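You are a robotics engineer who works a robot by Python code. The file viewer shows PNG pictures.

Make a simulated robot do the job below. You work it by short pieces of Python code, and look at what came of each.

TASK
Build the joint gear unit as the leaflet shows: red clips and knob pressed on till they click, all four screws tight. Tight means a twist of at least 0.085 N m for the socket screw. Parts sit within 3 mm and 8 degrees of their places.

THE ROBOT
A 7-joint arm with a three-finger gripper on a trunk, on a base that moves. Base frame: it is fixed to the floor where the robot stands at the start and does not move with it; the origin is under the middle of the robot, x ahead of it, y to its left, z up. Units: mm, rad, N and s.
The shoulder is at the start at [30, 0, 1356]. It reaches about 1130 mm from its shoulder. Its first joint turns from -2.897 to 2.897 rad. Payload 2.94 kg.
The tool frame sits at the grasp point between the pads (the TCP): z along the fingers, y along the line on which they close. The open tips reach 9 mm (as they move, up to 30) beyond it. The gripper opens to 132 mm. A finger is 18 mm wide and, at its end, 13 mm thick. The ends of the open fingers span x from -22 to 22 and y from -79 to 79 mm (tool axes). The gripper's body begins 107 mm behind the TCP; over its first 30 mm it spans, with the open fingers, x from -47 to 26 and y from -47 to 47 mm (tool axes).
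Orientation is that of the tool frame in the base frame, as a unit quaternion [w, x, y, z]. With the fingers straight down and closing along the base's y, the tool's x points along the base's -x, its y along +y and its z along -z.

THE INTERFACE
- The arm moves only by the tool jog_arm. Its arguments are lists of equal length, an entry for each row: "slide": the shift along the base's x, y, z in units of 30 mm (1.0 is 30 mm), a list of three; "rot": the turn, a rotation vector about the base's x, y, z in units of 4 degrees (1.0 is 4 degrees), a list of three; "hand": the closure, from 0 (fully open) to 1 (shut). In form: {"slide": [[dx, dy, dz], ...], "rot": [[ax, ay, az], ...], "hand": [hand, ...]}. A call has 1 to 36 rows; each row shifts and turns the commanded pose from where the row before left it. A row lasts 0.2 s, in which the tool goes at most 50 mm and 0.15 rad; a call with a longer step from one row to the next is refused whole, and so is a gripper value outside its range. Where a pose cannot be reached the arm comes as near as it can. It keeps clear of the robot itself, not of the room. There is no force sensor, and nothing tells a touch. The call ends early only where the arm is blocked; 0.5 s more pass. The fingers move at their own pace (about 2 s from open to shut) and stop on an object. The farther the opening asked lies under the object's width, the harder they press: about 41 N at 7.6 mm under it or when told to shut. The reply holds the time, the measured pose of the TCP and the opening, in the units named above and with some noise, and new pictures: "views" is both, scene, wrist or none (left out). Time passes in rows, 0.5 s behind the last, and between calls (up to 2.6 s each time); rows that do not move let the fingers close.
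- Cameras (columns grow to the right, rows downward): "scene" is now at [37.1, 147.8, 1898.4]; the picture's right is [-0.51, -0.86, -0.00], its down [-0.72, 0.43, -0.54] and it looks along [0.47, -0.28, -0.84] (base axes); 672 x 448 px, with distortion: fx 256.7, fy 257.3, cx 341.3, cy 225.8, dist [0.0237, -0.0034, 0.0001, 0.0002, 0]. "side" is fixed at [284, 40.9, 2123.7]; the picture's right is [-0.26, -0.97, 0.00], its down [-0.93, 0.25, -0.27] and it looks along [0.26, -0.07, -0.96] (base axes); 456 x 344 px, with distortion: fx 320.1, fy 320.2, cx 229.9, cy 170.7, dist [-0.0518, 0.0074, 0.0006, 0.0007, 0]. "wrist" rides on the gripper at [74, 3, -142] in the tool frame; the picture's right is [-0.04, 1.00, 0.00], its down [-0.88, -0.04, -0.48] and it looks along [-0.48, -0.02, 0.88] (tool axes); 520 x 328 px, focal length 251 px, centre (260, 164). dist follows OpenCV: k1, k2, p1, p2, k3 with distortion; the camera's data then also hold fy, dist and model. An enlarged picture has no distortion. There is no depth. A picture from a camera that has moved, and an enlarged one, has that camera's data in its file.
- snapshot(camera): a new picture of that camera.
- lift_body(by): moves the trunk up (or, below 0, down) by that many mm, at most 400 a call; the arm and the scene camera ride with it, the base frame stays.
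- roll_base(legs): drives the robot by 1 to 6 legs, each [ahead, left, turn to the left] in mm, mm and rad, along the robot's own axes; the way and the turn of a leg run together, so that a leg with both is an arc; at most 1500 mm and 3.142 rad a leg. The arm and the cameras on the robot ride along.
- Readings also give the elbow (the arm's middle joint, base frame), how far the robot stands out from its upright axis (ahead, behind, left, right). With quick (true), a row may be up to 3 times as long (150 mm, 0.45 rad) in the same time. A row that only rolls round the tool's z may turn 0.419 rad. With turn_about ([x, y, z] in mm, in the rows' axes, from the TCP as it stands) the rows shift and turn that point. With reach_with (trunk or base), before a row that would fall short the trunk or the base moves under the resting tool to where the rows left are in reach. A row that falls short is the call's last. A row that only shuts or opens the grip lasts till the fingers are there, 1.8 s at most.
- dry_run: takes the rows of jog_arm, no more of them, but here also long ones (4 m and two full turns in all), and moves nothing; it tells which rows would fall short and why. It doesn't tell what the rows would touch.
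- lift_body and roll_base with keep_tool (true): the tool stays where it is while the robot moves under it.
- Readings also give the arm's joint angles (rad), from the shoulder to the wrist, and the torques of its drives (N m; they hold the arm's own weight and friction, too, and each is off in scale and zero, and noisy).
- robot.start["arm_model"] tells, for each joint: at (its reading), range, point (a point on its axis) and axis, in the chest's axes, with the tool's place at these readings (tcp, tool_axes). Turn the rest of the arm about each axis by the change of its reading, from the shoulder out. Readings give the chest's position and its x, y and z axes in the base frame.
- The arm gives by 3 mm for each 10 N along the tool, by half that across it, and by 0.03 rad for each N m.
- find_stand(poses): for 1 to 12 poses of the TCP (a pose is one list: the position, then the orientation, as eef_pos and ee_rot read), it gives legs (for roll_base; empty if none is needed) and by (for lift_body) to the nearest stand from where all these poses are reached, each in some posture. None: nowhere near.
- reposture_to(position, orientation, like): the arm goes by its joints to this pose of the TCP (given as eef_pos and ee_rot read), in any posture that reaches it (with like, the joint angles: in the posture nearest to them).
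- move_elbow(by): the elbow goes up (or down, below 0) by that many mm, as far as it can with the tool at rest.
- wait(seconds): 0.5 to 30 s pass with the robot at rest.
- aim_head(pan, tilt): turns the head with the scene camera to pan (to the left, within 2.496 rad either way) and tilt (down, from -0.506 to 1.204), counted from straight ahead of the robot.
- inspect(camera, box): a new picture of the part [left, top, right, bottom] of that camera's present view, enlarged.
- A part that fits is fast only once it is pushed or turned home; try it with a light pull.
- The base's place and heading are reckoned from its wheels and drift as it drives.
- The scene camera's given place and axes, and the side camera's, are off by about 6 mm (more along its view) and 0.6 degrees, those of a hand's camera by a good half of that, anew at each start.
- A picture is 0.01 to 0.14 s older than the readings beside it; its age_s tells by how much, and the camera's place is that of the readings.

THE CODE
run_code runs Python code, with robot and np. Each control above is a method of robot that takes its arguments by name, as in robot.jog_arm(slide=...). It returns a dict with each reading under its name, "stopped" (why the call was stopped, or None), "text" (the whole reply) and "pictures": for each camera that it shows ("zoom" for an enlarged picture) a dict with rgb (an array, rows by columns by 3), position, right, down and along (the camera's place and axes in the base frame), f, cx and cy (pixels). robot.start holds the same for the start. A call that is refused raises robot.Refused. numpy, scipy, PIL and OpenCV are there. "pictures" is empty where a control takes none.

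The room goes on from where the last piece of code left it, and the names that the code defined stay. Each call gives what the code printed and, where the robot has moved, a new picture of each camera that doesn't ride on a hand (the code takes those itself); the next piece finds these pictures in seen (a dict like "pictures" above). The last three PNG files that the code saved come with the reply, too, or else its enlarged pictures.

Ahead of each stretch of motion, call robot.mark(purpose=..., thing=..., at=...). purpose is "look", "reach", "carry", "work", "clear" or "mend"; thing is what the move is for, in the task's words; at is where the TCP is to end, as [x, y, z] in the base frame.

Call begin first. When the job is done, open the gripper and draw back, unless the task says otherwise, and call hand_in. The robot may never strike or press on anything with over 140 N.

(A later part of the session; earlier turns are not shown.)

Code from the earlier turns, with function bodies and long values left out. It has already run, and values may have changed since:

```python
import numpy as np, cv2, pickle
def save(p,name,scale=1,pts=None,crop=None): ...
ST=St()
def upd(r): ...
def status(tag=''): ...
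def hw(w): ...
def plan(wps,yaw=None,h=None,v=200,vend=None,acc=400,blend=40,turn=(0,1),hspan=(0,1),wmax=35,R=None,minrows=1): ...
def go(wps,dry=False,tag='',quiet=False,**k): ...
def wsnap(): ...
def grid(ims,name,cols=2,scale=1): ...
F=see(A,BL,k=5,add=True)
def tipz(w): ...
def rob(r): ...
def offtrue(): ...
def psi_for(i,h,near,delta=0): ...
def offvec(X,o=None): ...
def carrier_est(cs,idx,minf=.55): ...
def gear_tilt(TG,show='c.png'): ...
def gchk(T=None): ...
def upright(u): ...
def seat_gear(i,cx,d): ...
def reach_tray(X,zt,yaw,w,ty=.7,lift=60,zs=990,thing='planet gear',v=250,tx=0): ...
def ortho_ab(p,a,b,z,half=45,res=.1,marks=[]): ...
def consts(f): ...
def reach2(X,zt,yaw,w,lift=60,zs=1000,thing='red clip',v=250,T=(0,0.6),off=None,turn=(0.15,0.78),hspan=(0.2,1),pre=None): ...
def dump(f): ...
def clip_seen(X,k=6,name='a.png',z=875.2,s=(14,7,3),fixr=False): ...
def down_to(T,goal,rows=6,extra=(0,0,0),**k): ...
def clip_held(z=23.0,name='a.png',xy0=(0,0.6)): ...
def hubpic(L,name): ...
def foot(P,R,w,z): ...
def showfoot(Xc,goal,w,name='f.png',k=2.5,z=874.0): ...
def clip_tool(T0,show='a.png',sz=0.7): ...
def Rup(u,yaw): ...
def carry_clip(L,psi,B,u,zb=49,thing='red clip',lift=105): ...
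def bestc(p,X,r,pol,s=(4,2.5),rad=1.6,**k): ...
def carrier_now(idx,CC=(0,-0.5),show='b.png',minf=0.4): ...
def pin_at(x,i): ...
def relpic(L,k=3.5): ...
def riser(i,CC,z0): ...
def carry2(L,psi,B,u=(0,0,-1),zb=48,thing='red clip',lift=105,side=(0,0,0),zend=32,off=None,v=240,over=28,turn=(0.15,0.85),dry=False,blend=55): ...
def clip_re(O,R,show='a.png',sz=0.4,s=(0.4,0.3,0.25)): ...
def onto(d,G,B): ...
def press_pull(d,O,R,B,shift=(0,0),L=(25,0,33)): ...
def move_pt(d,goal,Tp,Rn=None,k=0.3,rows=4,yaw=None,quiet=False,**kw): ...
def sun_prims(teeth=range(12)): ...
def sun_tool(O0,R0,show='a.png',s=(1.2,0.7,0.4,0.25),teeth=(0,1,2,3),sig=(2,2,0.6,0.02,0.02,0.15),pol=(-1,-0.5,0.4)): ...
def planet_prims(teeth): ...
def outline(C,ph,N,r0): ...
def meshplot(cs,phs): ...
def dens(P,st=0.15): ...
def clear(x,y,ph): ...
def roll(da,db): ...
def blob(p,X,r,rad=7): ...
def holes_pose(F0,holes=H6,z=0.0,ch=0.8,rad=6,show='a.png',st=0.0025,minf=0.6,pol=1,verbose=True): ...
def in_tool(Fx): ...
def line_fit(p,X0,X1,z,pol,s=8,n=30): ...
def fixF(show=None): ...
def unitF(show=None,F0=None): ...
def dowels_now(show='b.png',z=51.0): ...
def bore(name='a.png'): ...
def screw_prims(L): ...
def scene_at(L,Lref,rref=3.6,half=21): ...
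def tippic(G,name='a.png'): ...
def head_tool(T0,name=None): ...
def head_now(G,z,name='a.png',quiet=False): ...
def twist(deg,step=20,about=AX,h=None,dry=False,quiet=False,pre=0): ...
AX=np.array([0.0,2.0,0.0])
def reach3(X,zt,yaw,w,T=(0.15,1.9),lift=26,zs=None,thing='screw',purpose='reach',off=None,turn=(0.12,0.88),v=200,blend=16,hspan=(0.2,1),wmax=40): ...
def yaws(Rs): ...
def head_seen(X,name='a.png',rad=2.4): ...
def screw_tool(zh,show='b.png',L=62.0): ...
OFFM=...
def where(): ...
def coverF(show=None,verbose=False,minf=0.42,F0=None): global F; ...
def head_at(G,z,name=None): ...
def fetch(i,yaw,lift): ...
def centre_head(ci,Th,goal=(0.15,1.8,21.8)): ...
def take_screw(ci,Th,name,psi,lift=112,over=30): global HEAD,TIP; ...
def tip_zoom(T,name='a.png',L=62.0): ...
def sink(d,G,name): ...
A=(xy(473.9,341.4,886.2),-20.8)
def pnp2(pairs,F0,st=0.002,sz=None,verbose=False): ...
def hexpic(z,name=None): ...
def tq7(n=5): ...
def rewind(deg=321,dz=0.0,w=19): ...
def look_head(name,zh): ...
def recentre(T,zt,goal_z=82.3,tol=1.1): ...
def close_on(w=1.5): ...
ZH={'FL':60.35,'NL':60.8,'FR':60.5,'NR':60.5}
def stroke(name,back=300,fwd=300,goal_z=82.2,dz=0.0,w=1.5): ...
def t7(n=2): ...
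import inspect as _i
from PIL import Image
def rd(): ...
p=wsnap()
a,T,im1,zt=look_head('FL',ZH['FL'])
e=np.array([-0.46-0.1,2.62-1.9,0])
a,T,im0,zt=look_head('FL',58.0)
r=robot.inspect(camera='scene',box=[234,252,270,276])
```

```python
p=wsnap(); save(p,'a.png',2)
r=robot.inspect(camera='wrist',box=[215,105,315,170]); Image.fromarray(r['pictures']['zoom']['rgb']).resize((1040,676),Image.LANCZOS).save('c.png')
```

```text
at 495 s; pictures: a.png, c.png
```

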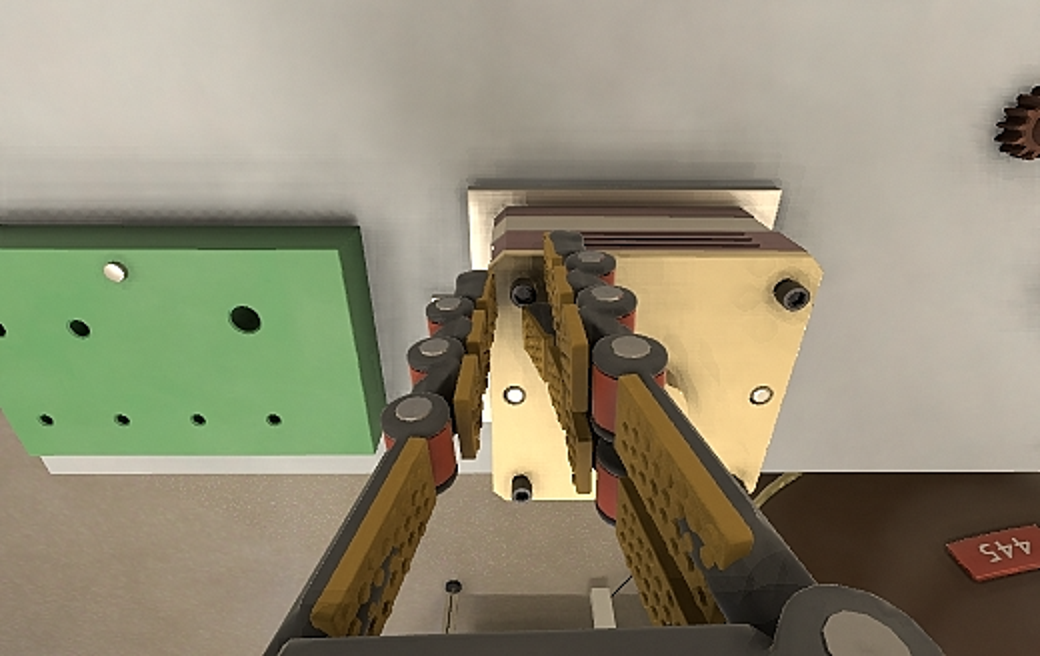

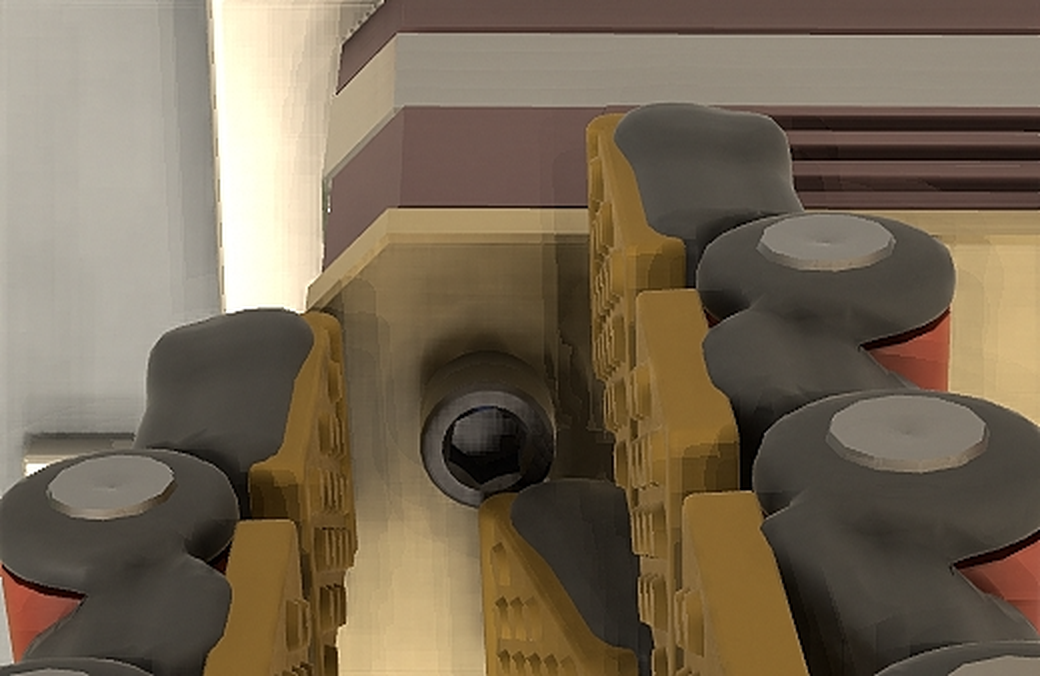

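```python
go([ST.C+np.array([0,0,5.5])],minrows=2,R=ST.CR)
a,T,im0,zt=look_head('FL',58.0)
r=robot.inspect(camera='wrist',box=[215,105,315,170]); Image.fromarray(r['pictures']['zoom']['rgb']).resize((1040,676),Image.LANCZOS).save('c.png')
r=robot.inspect(camera='scene',box=[234,252,270,276]); Image.fromarray(r['pictures']['zoom']['rgb']).resize((1008,672),Image.LANCZOS).save('b.png')
```

```text
t=495.9 p=[627.  180.4 970.5] err=[-2.83 -3.38  2.47] yaw=162.28 (cmd 162.27) tilt=[-0.04  0.47] w=18.7 tq=[-1.3, -29.67, -23.44, -9.09, -0.07, 0.19, -0.24] q=[-0.449, 0.335, 0.637, 1.557, 0.003, 0.614, -2.396] trunk=-320.0
frame [474.28 341.3  886.  ] -20.73 ['dL', 'dR', 'hNL', 'hFR'] off [-4.08 -0.83  2.79]
  hex 19.6 deg (n 31 inl 0.87) head in tool [ 0.3   0.1  26.62] frac 1.00
  TCP z 84.62
at 496 s; pictures: scene, side, c.png, b.png
```

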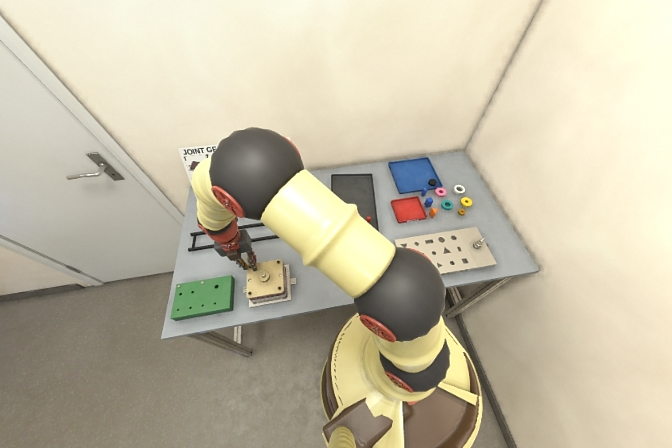

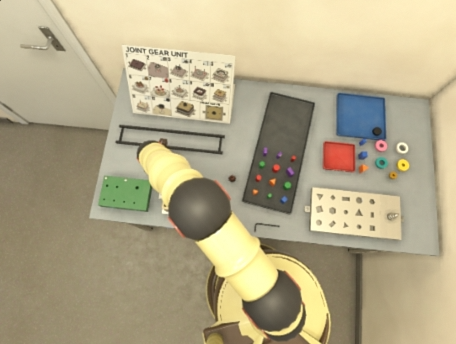

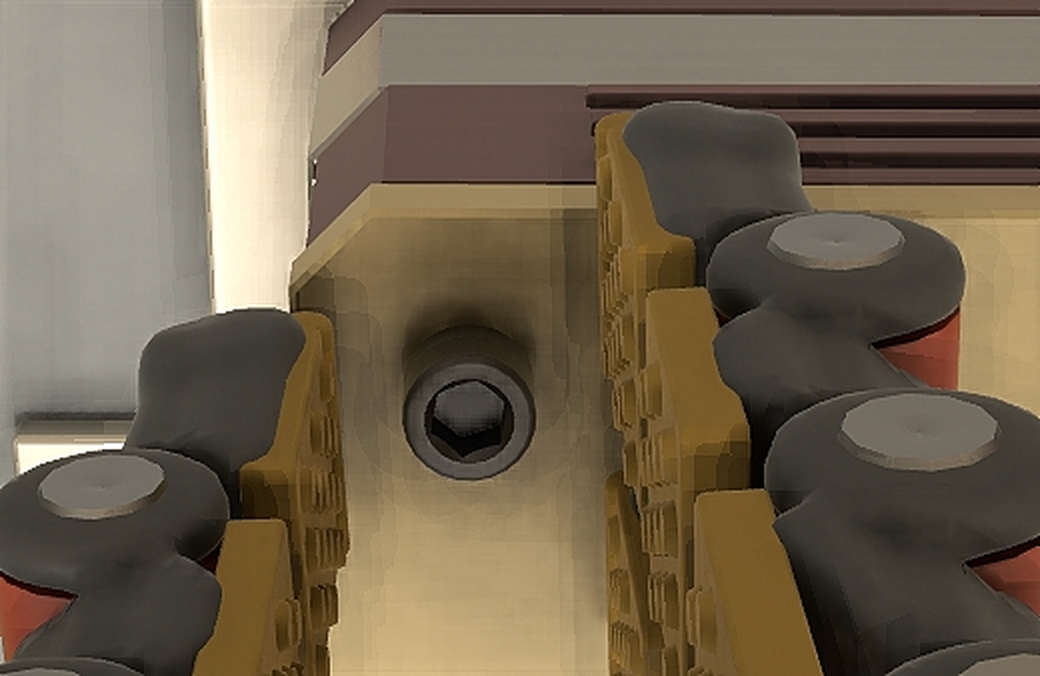

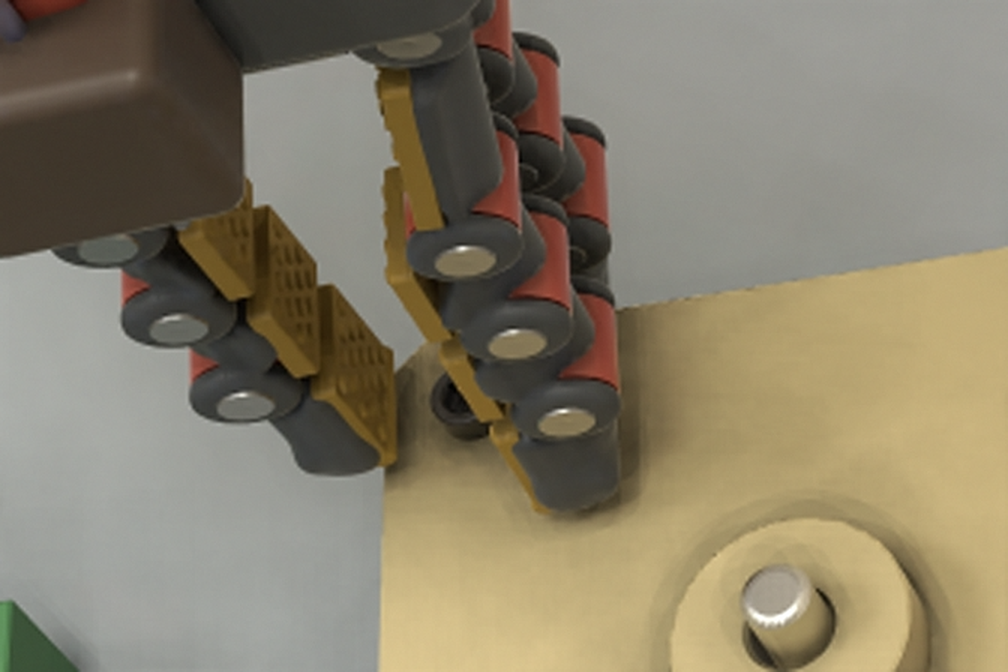

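```python
robot.mark(purpose='reach',thing='screw',at=[float(x) for x in ST.p+np.array([0,0,-5.3])])
e=np.array([0.2,-1.8,0])
go([ST.C+0.6*(ST.CR@e)+np.array([0,0,-5.2])],minrows=3,yaw=ST.yaw-9)
a,T,im0,zt=look_head('FL',58.0)
r=robot.inspect(camera='wrist',box=[215,105,315,170]); Image.fromarray(r['pictures']['zoom']['rgb']).resize((1040,676),Image.LANCZOS).save('c.png')
r=robot.inspect(camera='scene',box=[234,252,270,276]); Image.fromarray(r['pictures']['zoom']['rgb']).resize((1008,672),Image.LANCZOS).save('b.png')
```

```text
t=497.0 p=[627.4 184.1 966.1] err=[-2.87 -0.67  3.27] yaw=153.40 (cmd 153.27) tilt=[0.22 0.42] w=18.7 tq=[-0.37, -29.19, -23.42, -8.77, 0.11, 0.19, -0.37] q=[-0.45, 0.342, 0.641, 1.555, 0.012, 0.604, -2.246] trunk=-320.0
frame [473.77 342.19 886.53] -20.76 ['dL', 'dR', 'hNL', 'hFR', 'hNR'] off [-4.14  0.62  2.89]
  hex 26.9 deg (n 30 inl 0.97) head in tool [ 1.52  2.11 21.52] frac 1.00
  TCP z 79.52
at 497 s; pictures: scene, side, c.png, b.png
```

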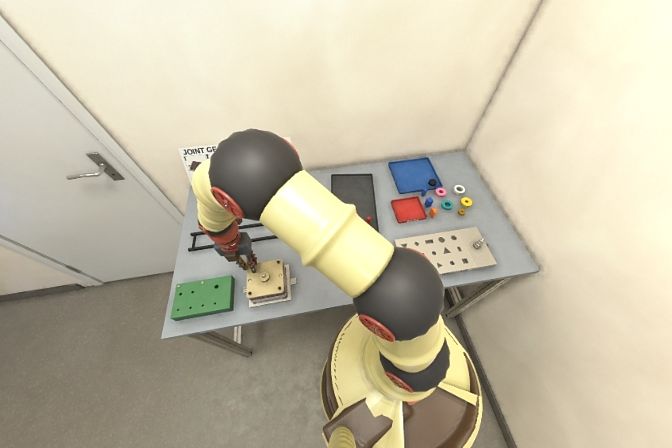

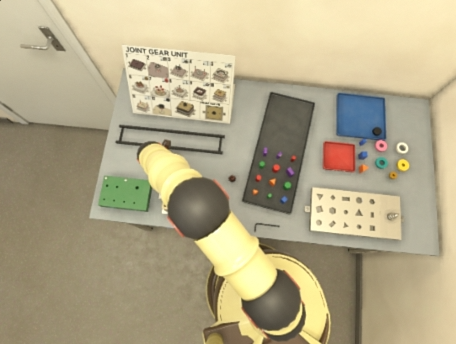

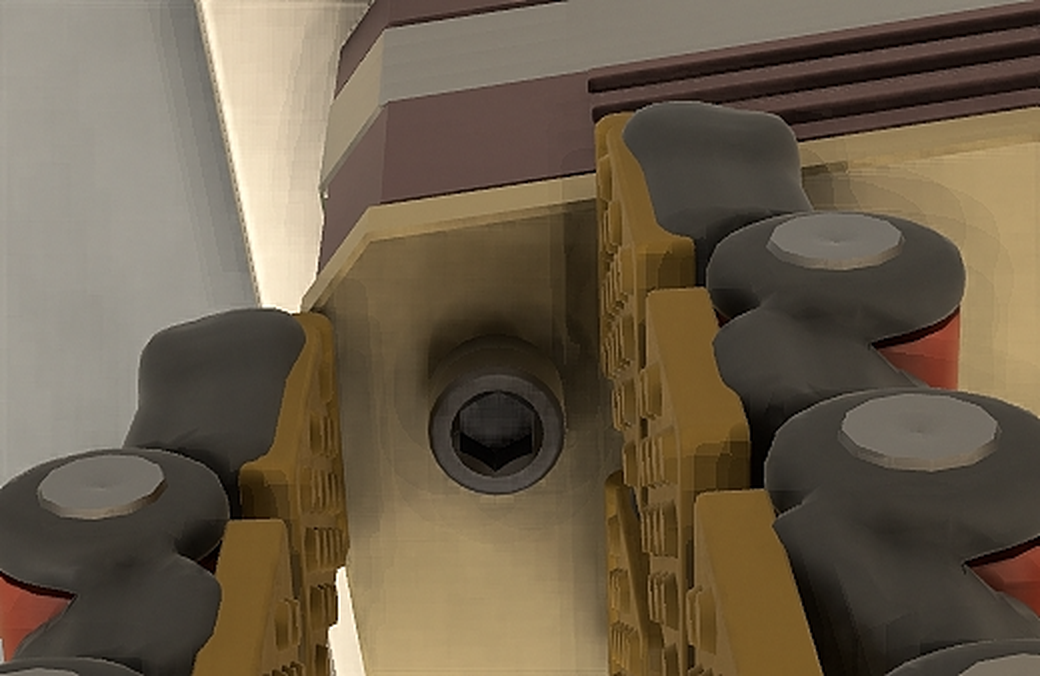

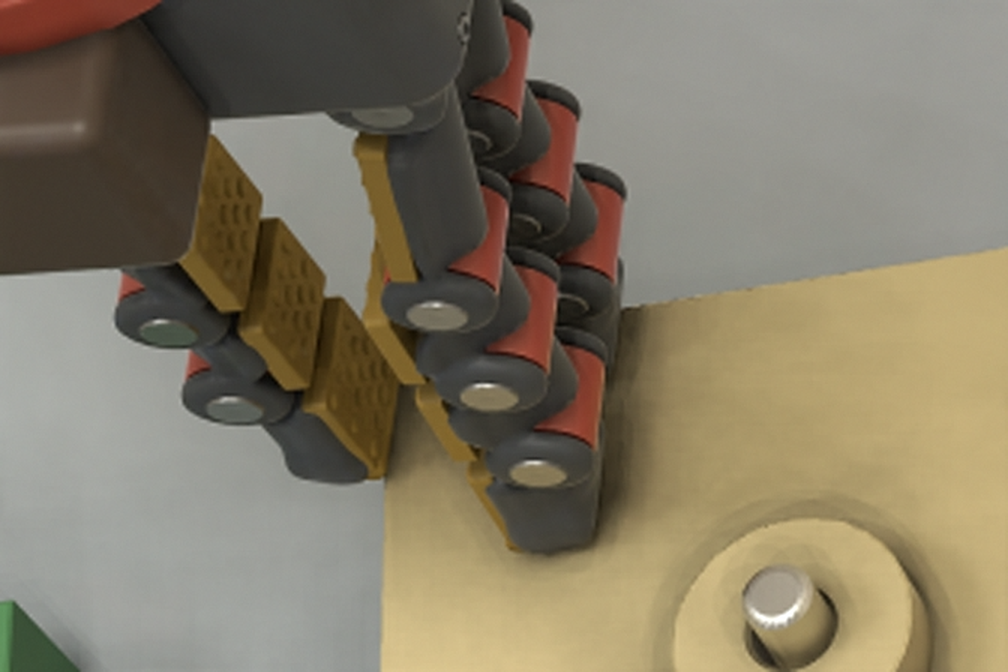

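```python
d=0.8*(ST.CR@np.array([1.4,0.1,0]))
r=robot.jog_arm(slide=[list(d/30),[0,0,0]],rot=[[0,0,0]]*2,hand=[float(ST.H),float(hw(1.5))]); upd(r); ST.C=ST.C+d; ST.H=hw(1.5); status('closed')
a,T,im1,zt=look_head('FL',58.0)
r=robot.inspect(camera='wrist',box=[215,105,315,170]); Image.fromarray(r['pictures']['zoom']['rgb']).resize((1040,676),Image.LANCZOS).save('c.png')
grid([im0,im1],'g.png',2,1.2)
```

```text
closed t=498.2 p=[627.4 183.  966. ] err=[-3.84 -1.19  3.17] yaw=153.40 (cmd 153.27) tilt=[-0.2   0.16] w=4.8 tq=[-1.29, -30.4, -24.21, -10.08, 0.24, -0.66, -0.29] q=[-0.452, 0.346, 0.641, 1.552, -0.003, 0.604, -2.232] trunk=-320.0
frame [474.67 341.77 885.89] -20.76 ['dL', 'dR', 'hFR', 'hNR'] off [-4.26  0.69  2.4 ]
  hex 56.5 deg (n 15 inl 0.87) head in tool [-1.08  1.39 21.04] frac 0.42
  TCP z 79.04
at 498 s; pictures: scene, side, c.png, g.png
```

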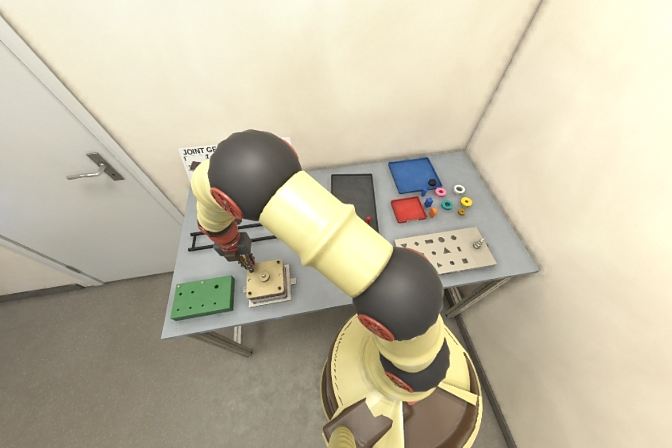

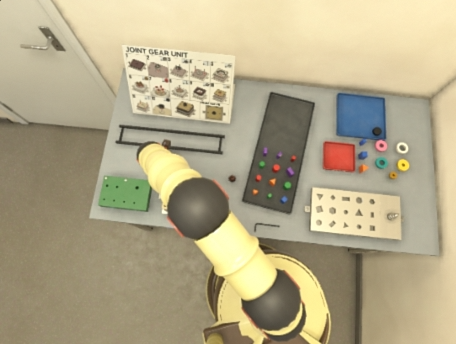

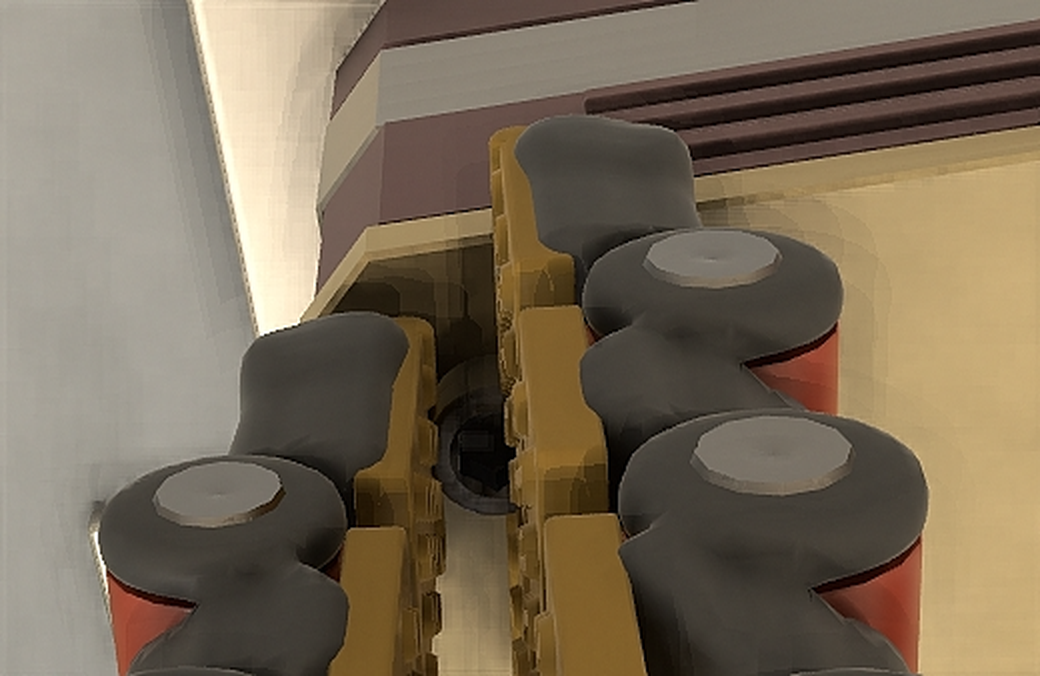

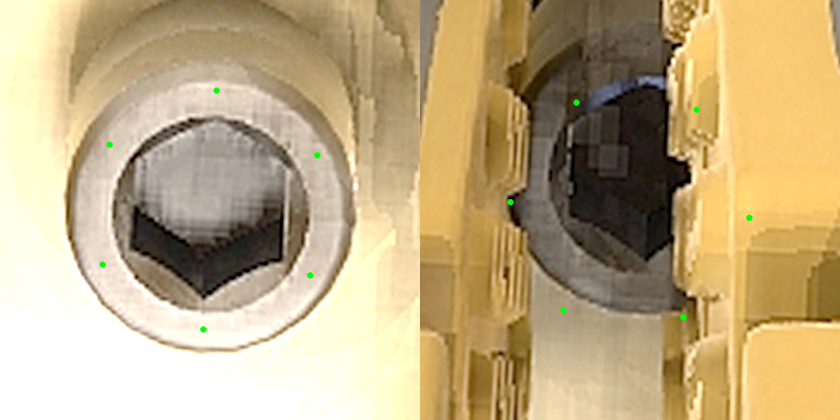

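```python
robot.mark(purpose='work',thing='screw',at=[float(x) for x in ST.p])
def rdq():
    r=ST.r; return r['joint torques'][6], r['grip_width'], r['joint angles'][6]
for i in range(4):
    twist(-60,20,about=AX)
    t,w,j=rdq()
    if t>-0.12 or w>5.5 or w<3.5: break
a,T,im1,zt=look_head('FL',58.0)
r=robot.inspect(camera='wrist',box=[215,105,315,170]); Image.fromarray(r['pictures']['zoom']['rgb']).resize((1040,676),Image.LANCZOS).save('c.png')
grid([im1],'g.png',1,1.4)
```

```text
t=499.3 p=[628.6 181.1 965.2] err=[-3.73 -1.42  2.37] yaw=93.24 (cmd 93.27) tilt=[-0.01  0.49] w=4.8 tq=[-1.81, -31.49, -26.16, -10.96, 0.29, -1.08, -0.34] q=[-0.447, 0.349, 0.637, 1.546, 0.005, 0.611, -1.194] trunk=-320.0
 t=500.5 p=[628.  179.5 964.3] err=[-3.43 -1.24  1.47] yaw=32.88 (cmd 33.27) tilt=[0.3  0.21] w=4.8 tq=[1.03, -31.98, -25.44, -11.35, -0.67, -0.79, -0.29] q=[-0.442, 0.342, 0.641, 1.557, 0.01, 0.599, -0.148] trunk=-320.0
 t=501.5 p=[624.8 178.8 963.7] err=[-4.64 -1.82  0.87] yaw=-26.96 (cmd -26.73) tilt=[0.05 0.22] w=4.8 tq=[0.77, -32.49, -25.91, -11.19, -0.86, -1.03, -0.27] q=[-0.445, 0.339, 0.644, 1.56, 0.003, 0.597, 0.904] trunk=-320.0
 t=502.4 p=[625.4 180.6 964.6] err=[-2.94 -1.69  1.77] yaw=-86.51 (cmd -86.73) tilt=[-0.01  0.49] w=5.3 tq=[0.55, -30.42, -24.83, -9.64, -0.41, -0.66, -0.05] q=[-0.449, 0.34, 0.642, 1.557, 0.003, 0.604, 1.946] trunk=-320.0
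frame [474.05 342.75 888.51] -20.98 ['dL', 'dR', 'hNL', 'hNR'] off [-5.1  -1.04 -0.08]
  hex 40.4 deg (n 23 inl 0.91) head in tool [ 1.66  2.06 18.56] frac 0.54
  TCP z 76.56
at 502 s; pictures: scene, side, c.png, g.png
```

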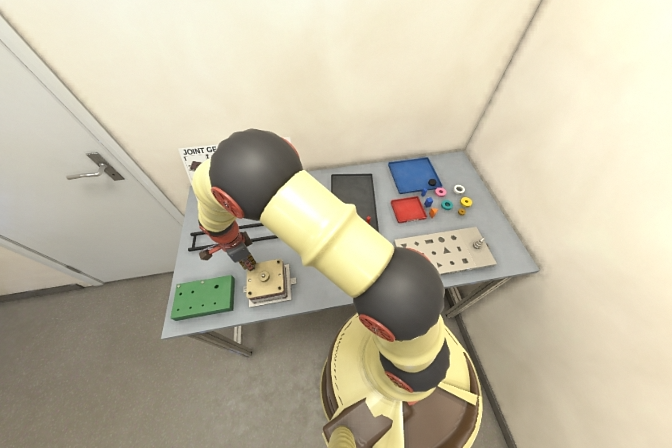

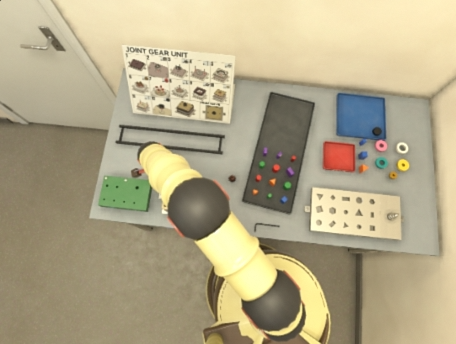

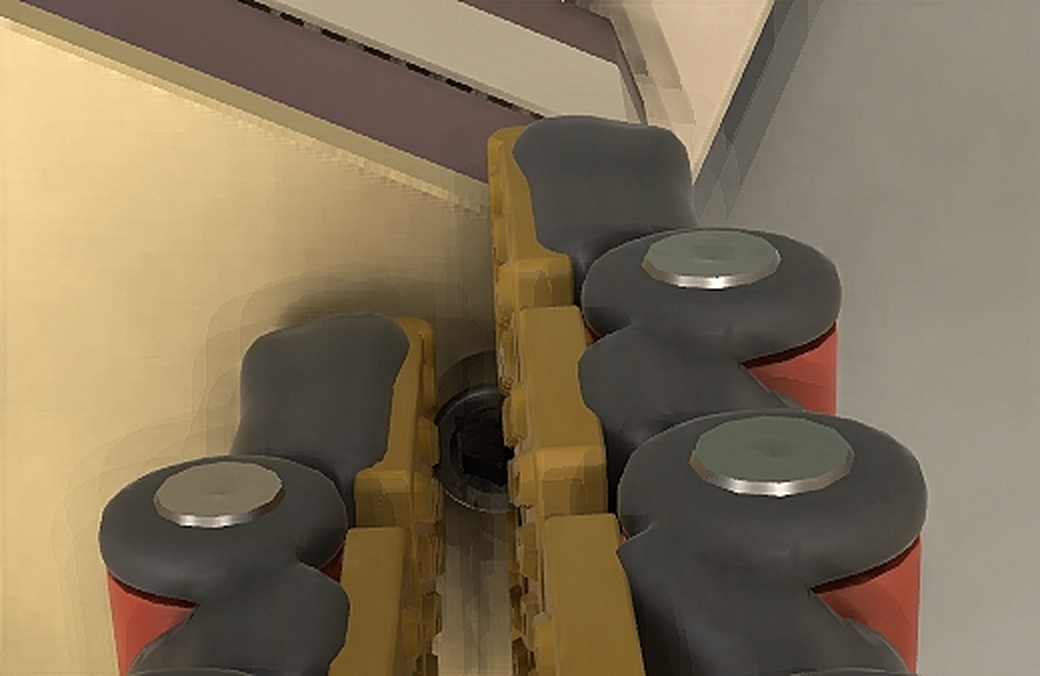

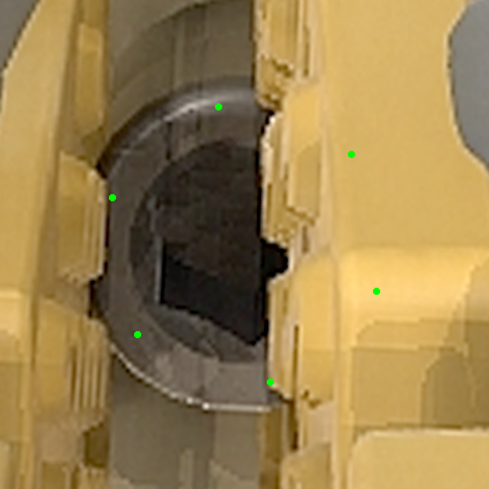

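```python
twist(-20,7,about=AX,h=1.0,pre=1)
a,T,im2,zt=look_head('FL',57.5)
print(t7(3))
grid([im1,im2],'g.png',2,1.4)
```

```text
t=503.6 p=[624.5 181.7 964.1] err=[-3.92 -1.28  1.27] yaw=-106.99 (cmd -106.73) tilt=[-0.41  0.55] w=3.1 tq=[0.36, -32.92, -27.19, -11.71, -0.38, -1.56, -0.47] q=[-0.45, 0.344, 0.641, 1.553, 0.003, 0.613, 2.306] trunk=-320.0
frame [473.97 342.84 886.33] -20.71 ['dL', 'hNL', 'hFR', 'hNR'] off [-5.6   0.1   1.83]
  hex 16.7 deg (n 19 inl 1.00) head in tool [ 0.63  3.01 20.96] frac 0.42
  TCP z 78.46
[-0.47 -0.53 -0.23 -0.34]
at 505 s; pictures: scene, side, g.png
```

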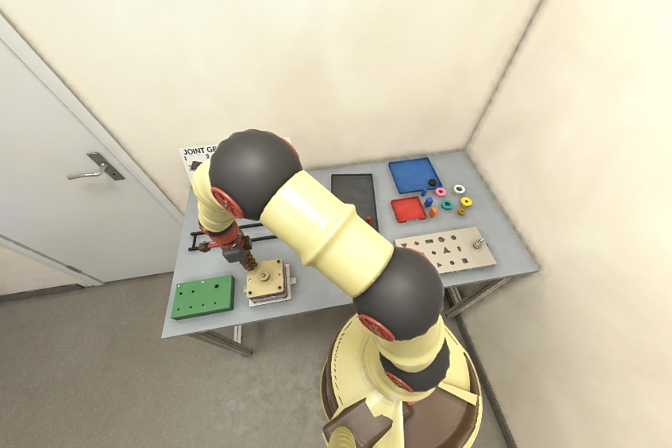

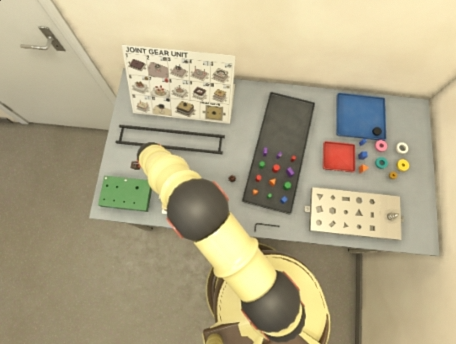

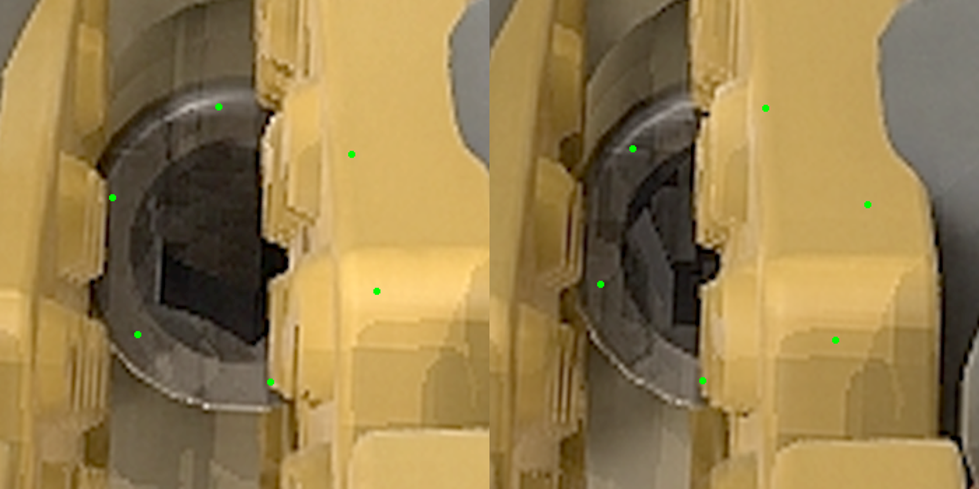

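```python
twist(-14,7,about=np.array([0,3.0,0]))
a,T,im3,zt=look_head('FL',57.5)
print(t7(2))
grid([im2,im3],'g.png',2,1.4)
```

```text
t=506.0 p=[620.9 183.3 964.2] err=[-7.82 -0.35  1.37] yaw=-120.92 (cmd -120.73) tilt=[0.   0.92] w=0.0 tq=[4.59, -32.96, -27.6, -13.79, -1.85, -2.31, -0.23] q=[-0.45, 0.346, 0.642, 1.552, 0.017, 0.611, 2.536] trunk=-320.0
frame [474.08 342.47 889.05] -21.26 ['dL', 'dR', 'hNL'] off [-8.1   2.33 -0.72]
  hex 40.9 deg (n 15 inl 0.80) head in tool [-0.89  3.42 18.42] frac 0.28
  TCP z 75.92
[-0.23 -0.23 -0.28]
at 507 s; pictures: scene, side, g.png
```

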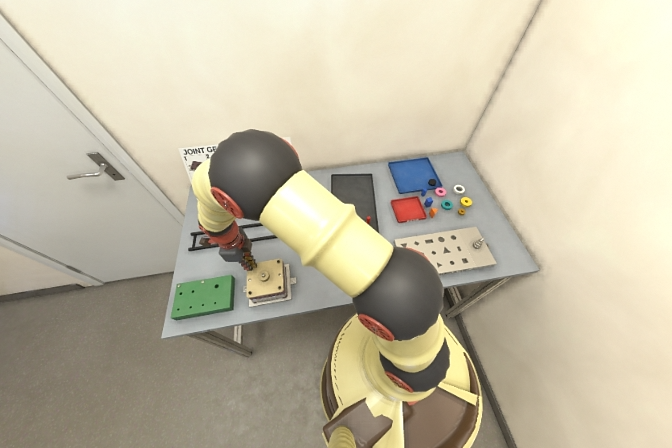

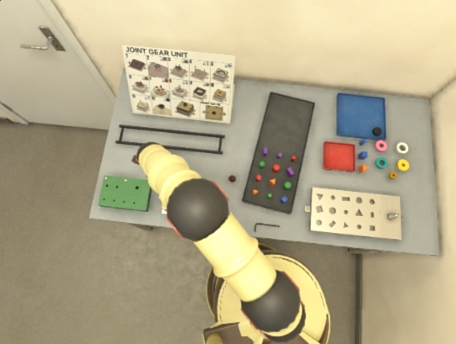

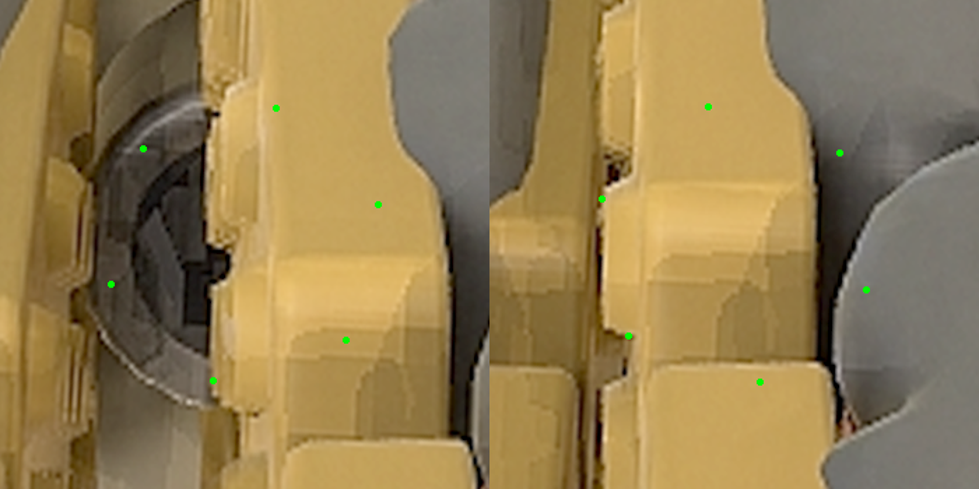

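```python
robot.mark(purpose='mend',thing='screw',at=[float(x) for x in ST.p])
r=robot.jog_arm(slide=[[0,0,0]],rot=[[0,0,0]],hand=[float(hw(19))]); upd(r); ST.H=hw(19); status('open')
a,T,im4,zt=look_head('FL',57.5)
print('abs hex',(a+ST.yaw)%60)
r=robot.inspect(camera='wrist',box=[215,105,315,170]); Image.fromarray(r['pictures']['zoom']['rgb']).resize((1040,676),Image.LANCZOS).save('c.png')
grid([im4],'g.png',1,1.4)
```

```text
open t=507.9 p=[626.5 182.2 966. ] err=[-2.22 -1.45  3.17] yaw=-120.92 (cmd -120.73) tilt=[-0.27  0.24] w=19.5 tq=[-1.2, -30.63, -23.66, -8.55, -0.09, -0.49, -0.23] q=[-0.452, 0.34, 0.642, 1.553, -0.002, 0.606, 2.552] trunk=-320.0
frame [474.21 342.84 889.01] -21.12 ['dL', 'dR', 'hNL', 'hFR'] off [-5.01 -1.32  1.41]
  hex 37.2 deg (n 19 inl 0.89) head in tool [ 1.39 -0.79 20.54] frac 0.35
  TCP z 78.04
abs hex 36.49193413662991
at 508 s; pictures: scene, side, c.png, g.png
```

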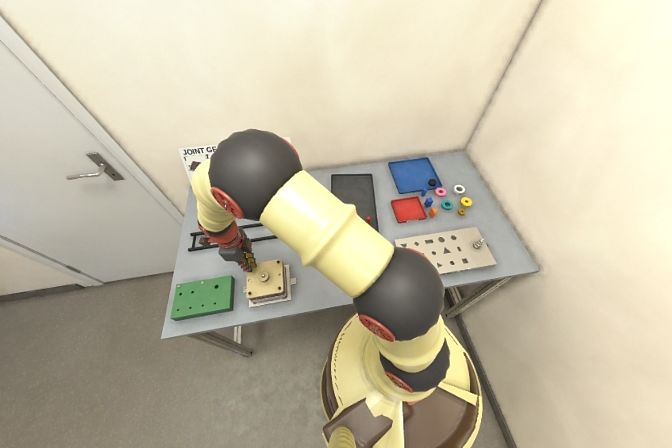

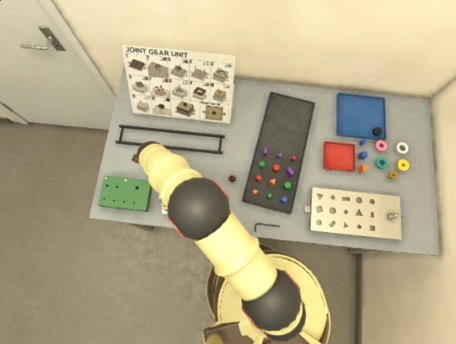

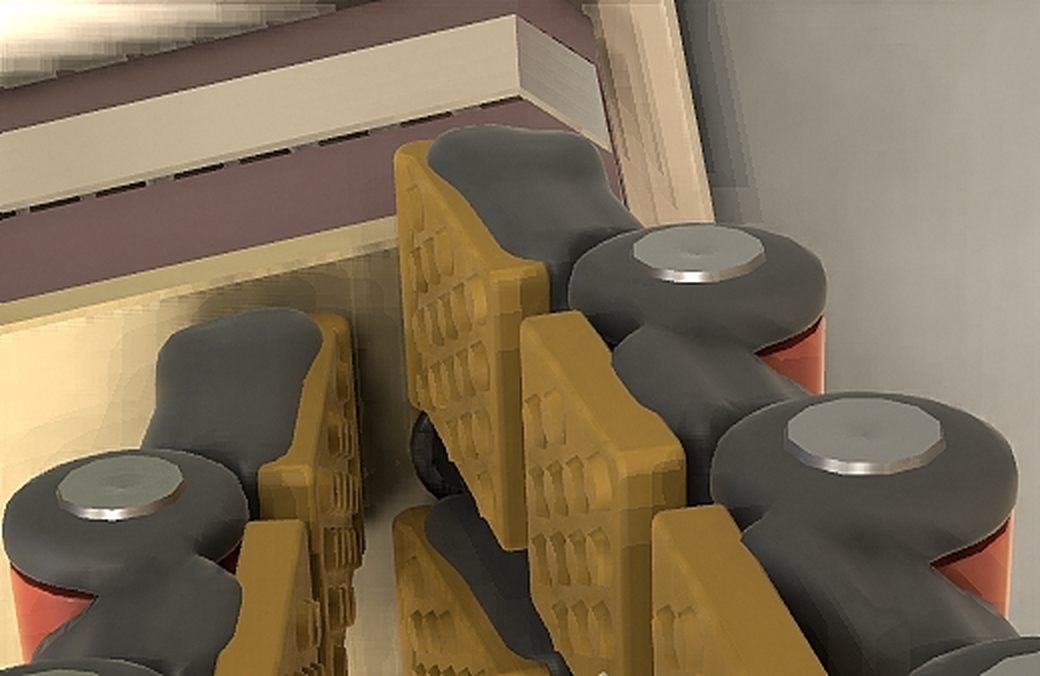

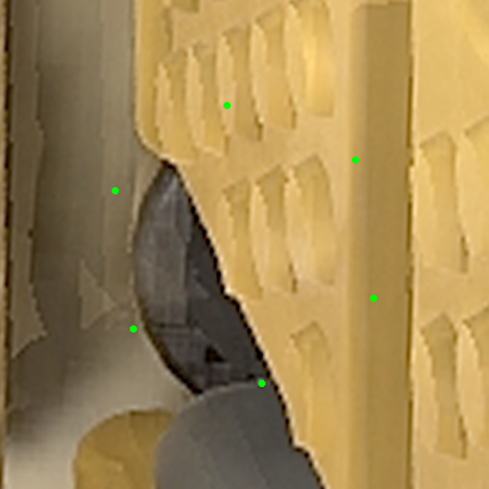

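```python
go([ST.C+np.array([0,0,8.0])],minrows=3,R=ST.CR)
a,T,im4,zt=look_head('FL',57.5)
print('abs hex',(a+ST.yaw)%60)
r=robot.inspect(camera='wrist',box=[215,105,315,170]); Image.fromarray(r['pictures']['zoom']['rgb']).resize((1040,676),Image.LANCZOS).save('c.png')
grid([im4],'g.png',1,1.4)
```

```text
t=509.0 p=[627.6 182.3 975.5] err=[-1.12 -1.35  4.67] yaw=-120.77 (cmd -120.73) tilt=[-0.21  0.14] w=18.8 tq=[-0.79, -29.23, -23.38, -8.48, 0.0, 0.09, -0.22] q=[-0.452, 0.328, 0.635, 1.56, -0.003, 0.616, 2.552] trunk=-320.0
frame [474.47 342.63 889.28] -21.14 ['dL', 'dR', 'hNL', 'hFR'] off [-4.14 -1.32  2.35]
  hex 8.6 deg (n 33 inl 0.85) head in tool [-0.07  0.37 29.49] frac 1.00
  TCP z 86.99
abs hex 7.872186369845352
at 509 s; pictures: scene, side, c.png, g.png
```

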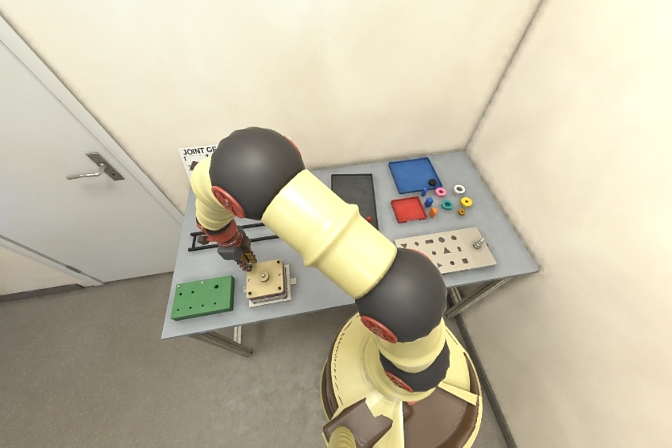

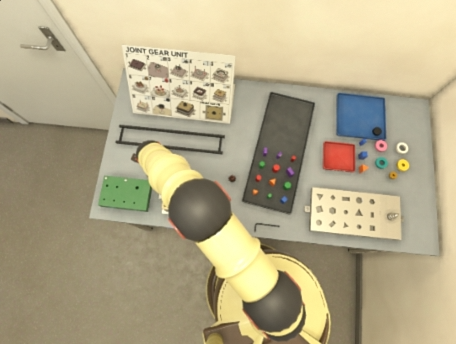

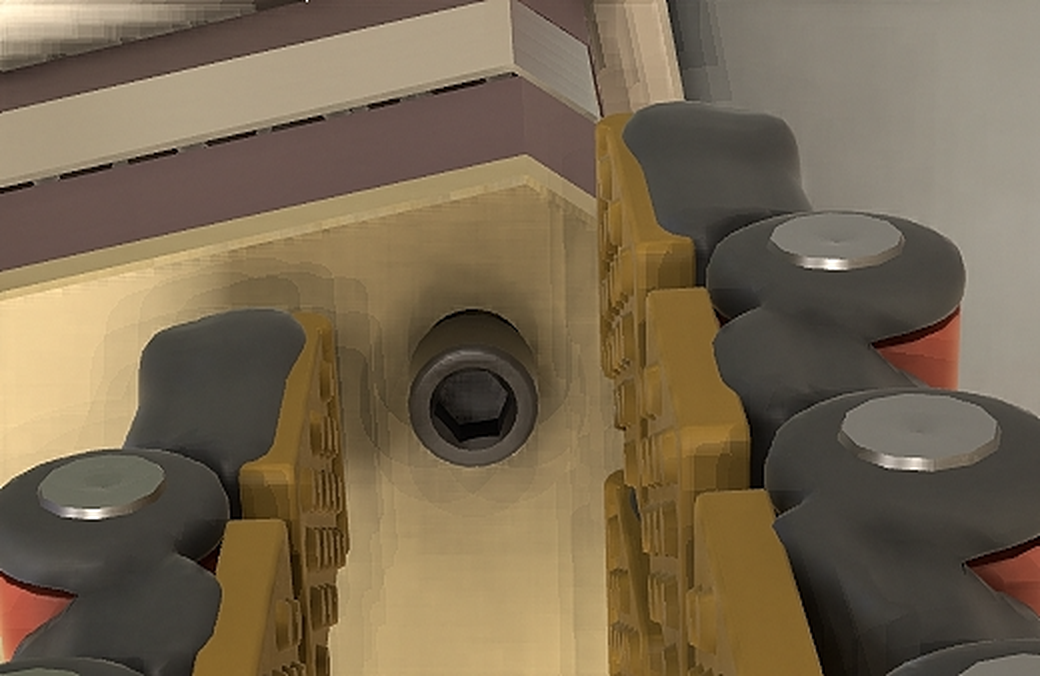

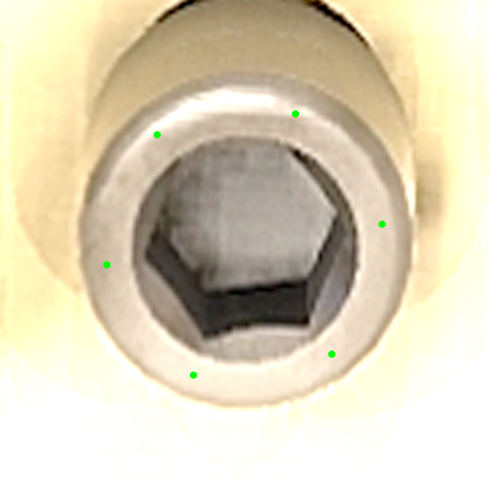

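```python
dump(reach3); dump(down_to); dump(coverF); dump(offtrue); dump(plan)
print(A,F,OFFM,ST.C,ST.p)
```

```text
p: k dict_merge: call_function_ex: pop_top:
 return_const:None 

coverF : F0 copy: to_bool: pop_jump_if_true:to L1 pop_top:
 A =>F0
 cor wsnap call:0 call:1 =>W
 build_list:0 =>prs
 build_list:0 =>ims
 build_list:0 =>used
 FEAT .items|self call:0 get_iter: load_fast_and_clear:k load_fast_and_clear:v swap: build_map: swap: get_iter: for_iter:to L4 unpack_sequence: store_fast_store_fast:k, v k FILLED contains_op: pop_jump_if_true:to L3 jump_backward:to L2 k, v map_add: jump_backward:to L2 end_for: pop_top:
 =>fe
 =>k
 =>v
 fe .update|self HEADS call:1 pop_top:
 fe .items|self call:0 get_iter: extended_arg: for_iter:to L24 unpack_sequence: =>n
 unpack_sequence: store_fast_store_fast:x_, y_ store_fast_store_fast:z_, r loc F0, x_ y_, z_ build_tuple:3 call:2 =>X
 proj W X call:2 0 binary_subscr: unpack_sequence: =>u
 =>v
 6 u swap: copy: compare_op:bool(<) pop_jump_if_false:to L6 514 compare_op:bool(<) pop_jump_if_false:to L9 jump_forward:to L7 pop_top:
 jump_forward:to L9 6 v swap: copy: compare_op:bool(<) pop_jump_if_false:to L8 322 compare_op:bool(<) pop_jump_if_true:to L10 jump_forward:to L9 pop_top:
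 jump_backward:to L5 cor wz u v 6 call:3 call:1 =>p
 bestc p X r 1 (3.5, 2.5) 1.6 ('s', 'rad') call_kw:6 =>c
 c pop_jump_if_none:to L11 fitc p c 'X' binary_subscr: r (2.5,) 1 ('s', 'pol') call_kw:5 jump_forward:to L12 None =>c2
 c2 None is_op: copy: to_bool: pop_jump_if_false:to L13 pop_top:
 c 'frac' binary_subscr: minf compare_op:> copy: to_bool: pop_jump_if_false:to L13 pop_top:
 abs c2 'r' binary_subscr: r op- call:1 0.15 compare_op:< copy: to_bool: pop_jump_if_false:to L13 pop_top:
 np .linalg .norm|self c 'X' binary_subscr: X op- call:1 3.2 compare_op:< =>good
 good to_bool: pop_jump_if_false:to L16 prs .append|self x_, y_ z_ build_tuple:3 c2 'frac' binary_subscr: 0.8 compare_op:bool(>) pop_jump_if_false:to L14 c2 jump_forward:to L15 c build_tuple:2 call:1 pop_top:
 used .append|self n call:1 pop_top:
 verbose to_bool: pop_jump_if_false:to L19 print '  ' n good c2 pop_jump_if_not_none:to L17 None jump_forward:to L18 round c 'frac' binary_subscr: 2 call:2 round c2 'r' binary_subscr: 2 call:2 build_tuple:2 call:4 pop_top:
 c pop_jump_if_not_none:to L20 extended_arg: jump_backward:to L5 show to_bool: pop_jump_if_true:to L21 extended_arg: jump_backward:to L5 c 'uv' binary_subscr: 2 op* unpack_sequence: =>u
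 store_fast_load_fast:v, ims .append|self ov p c 'E' binary_subscr: good to_bool: pop_jump_if_false:to L22 'lime' jump_forward:to L23 'red' build_tuple:2 build_list:1 2 call:3 .crop|self u 130 op- v 130 op- u 130 op+ v 130 op+ build_tuple:4 call:1 call:1 pop_top:
 extended_arg: jump_backward:to L5 end_for: pop_top:
 show to_bool: pop_jump_if_false:to L25 ims to_bool: pop_jump_if_false:to L25 grid ims, show 4 call:3 pop_top:
 pnp prs, F0 None 2 binary_slice: 0.002 verbose ('st', 'verbose') call_kw:4 store_global:F
 W ST store_attr:W
 prs ST store_attr:prs
 print 'frame' ab F 0 binary_subscr: call:1 .round|self 2 call:1 '%.2f' F 1 binary_subscr: op% used 'off' offtrue call:0 .round|self 2 call:1 call:6 pop_top:
 F return_value: swap: pop_top:
 swap: =>v
 =>k
 reraise: 

offtrue : loc A toloc F ST .W 'P' binary_subscr: call:2 call:2 ST .C op- =>o
 rt call:0 unpack_sequence: store_fast_store_fast:er, et np .array|self o, er op@ o, et op@ o 2 binary_subscr: build_list:3 call:1 return_value: 

plan : ST .C build_list:1 wps get_iter: load_fast_and_clear:w swap: build_list:0 swap: get_iter: for_iter:to L2 =>w
 np .array|self w float call:2 list_append: jump_backward:to L1 end_for: pop_top:
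 swap: =>w
 op+ =>pts
 pts 0 binary_subscr: build_list:1 =>dense
 range 1 len pts call:1 1 op- call:2 get_iter: extended_arg: for_iter:to L10 =>i
 pts, i 1 op- binary_subscr: pts, i binary_subscr: pts, i 1 op+ binary_subscr: =>c
 =>b
 =>a
 np .linalg .norm|self b a op- call:1 np .linalg .norm|self c b op- call:1 =>lc
 =>la
 min blend la i 1 compare_op:bool(>) pop_jump_if_false:to L4 0.5 jump_forward:to L5 0.7 op* call:2 =>d1
 min blend lc i len pts call:1 2 op- compare_op:bool(<) pop_jump_if_false:to L6 0.5 jump_forward:to L7 0.7 op* call:2 =>d2
 b a b op- max la 1e-09 call:2 op/ d1 op* op+ =>s
 b c b op- max lc 1e-09 call:2 op/ d2 op* op+ =>e
 np .linspace|self 0 1 15 call:3 get_iter: for_iter:to L9 =>t
 dense .append|self 1 t op- 2 op** s op* 2 t op* 1 t op- op* b op* op+ t t op* e op* op+ call:1 pop_top:
 jump_backward:to L8 end_for: pop_top:
 extended_arg: jump_backward:to L3 end_for: pop_top:
 dense .append|self pts -1 binary_subscr: call:1 pop_top:
 np .array|self dense call:1 =>dense
 np .r_ 0 np .cumsum|self np .linalg .norm|self np .diff|self dense 0 ('axis',) call_kw:2 1 ('axis',) call_kw:2 call:1 build_tuple:2 binary_subscr: =>S
 S -1 binary_subscr: =>L
 yawtilt ST .CR call:1 unpack_sequence: =>y0
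 =>_
 getattr ST 'yaw' y0 call:3 =>y0
 yaw pop_jump_if_not_none:to L11 0 jump_forward:to L12 yaw y0 op- =>dy
 L 1e-06 compare_op:bool(>) pop_jump_if_false:to L13 np .linspace|self 0 L 800 call:3 =>s
 s 1 None binary_slice: s None -1 binary_slice: op+ 2 op/ =>sm
 np .minimum|self v np .minimum|self np .sqrt|self 2 acc op* sm op* call:1 np .sqrt|self 2 acc op* L sm op- op* call:1 call:2 call:2 =>vv
 np .r_ 0 np .cumsum|self np .diff|self s call:1 vv op/ call:1 build_tuple:2 binary_subscr: =>tt
 tt -1 binary_subscr: =>Tt
 jump_forward:to L14 0 =>Tt
 abs dy call:1 wmax op/ 1.25 op* turn 1 binary_subscr: turn 0 binary_subscr: op- op/ =>Tr
 max minrows int np .ceil|self max Tt Tr call:2 0.2 op/ call:1 call:1 call:2 =>N
 np .arange|self 1 N 1 op+ call:2 N op/ =>u
 L 1e-06 compare_op:bool(>) pop_jump_if_false:to L19 np .interp|self u Tt op* load_fast_check:tt load_fast_check:s call:3 =>si
 si get_iter: load_fast_and_clear:x load_fast_and_clear:k swap: build_list:0 swap: get_iter: for_iter:to L18 =>x
 np .array|self range 3 call:1 get_iter: load_fast_and_clear:k swap: build_list:0 swap: get_iter: for_iter:to L17 =>k
 np .interp|self x S dense None None build_slice: k build_tuple:2 binary_subscr: call:3 list_append: jump_backward:to L16 end_for: pop_top:
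 swap: =>k
 call:1 list_append: jump_backward:to L15 end_for: pop_top:
 =>P
 =>x
 =>k
 jump_forward:to L22 u get_iter: load_fast_and_clear:_ swap: build_list:0 swap: get_iter: for_iter:to L21 =>_
 pts -1 binary_subscr: .copy|self call:0 list_append: jump_backward:to L20 end_for: pop_top:
 =>P
 =>_
 <code object ramp at 0x7f10fc7112c0, file "<string>", line 52> make_function: =>ramp
 ramp u turn 0 binary_subscr: op- turn 1 binary_subscr: turn 0 binary_subscr: op- op/ call:1 =>f
 f get_iter: load_fast_and_clear:k swap: build_list:0 swap: get_iter: for_iter:to L24 =>k
 Rz dy k op* call:1 ST .CR op@ list_append: jump_backward:to L23 end_for: pop_top:
 =>Rs
 =>k
 R pop_jump_if_none:to L27 Rot .from_matrix|self R Rs -1 binary_subscr: .T op@ call:1 .as_rotvec|self call:0 =>rv
 zip f Rs call:2 get_iter: load_fast_and_clear:k load_fast_and_clear:Q swap: build_list:0 swap: get_iter: for_iter:to L26 unpack_sequence: =>k
 =>Q
 Rot .from_rotvec|self rv k op* call:1 .as_matrix|self call:0 Q op@ list_append: jump_backward:to L25 end_for: pop_top:
 =>Rs
 =>k
 =>Q
 h pop_jump_if_not_none:to L28 ST .H build_list:1 N op* =>H
 jump_forward:to L33 u get_iter: load_fast_and_clear:x swap: build_list:0 swap: get_iter: for_iter:to L32 =>x
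 x hspan 0 binary_subscr: compare_op:bool(>) pop_jump_if_false:to L30 h jump_forward:to L31 ST .H list_append: jump_backward:to L29 end_for: pop_top:
 =>H
 =>x
 P Rs H y0 dy op+ build_tuple:4 return_value: swap: pop_top:
 swap: =>w
 reraise: swap: pop_top:
 swap: =>k
 reraise: swap: pop_top:
 swap: =>k
 =>x
 reraise: swap: pop_top:
 swap: =>_
 reraise: swap: pop_top:
 swap: =>k
 reraise: swap: pop_top:
 swap: =>Q
 =>k
 reraise: swap: pop_top:
 swap: =>x
 reraise: 

(array([563.72, 152.83, 886.2 ]), -20.8) (array([564.69, 153.78, 889.28]), np.float64(-21.1440102873819), array([[ 0.93,  0.36,  0.01],
       [-0.36,  0.93,  0.01],
       [-0.  , -0.01,  1.  ]])) [-4.6  0.9  2. ] [628.72 183.65 970.83] [627.6 182.3 975.5]
at 509 s; pictures: none, as the robot has not moved
```

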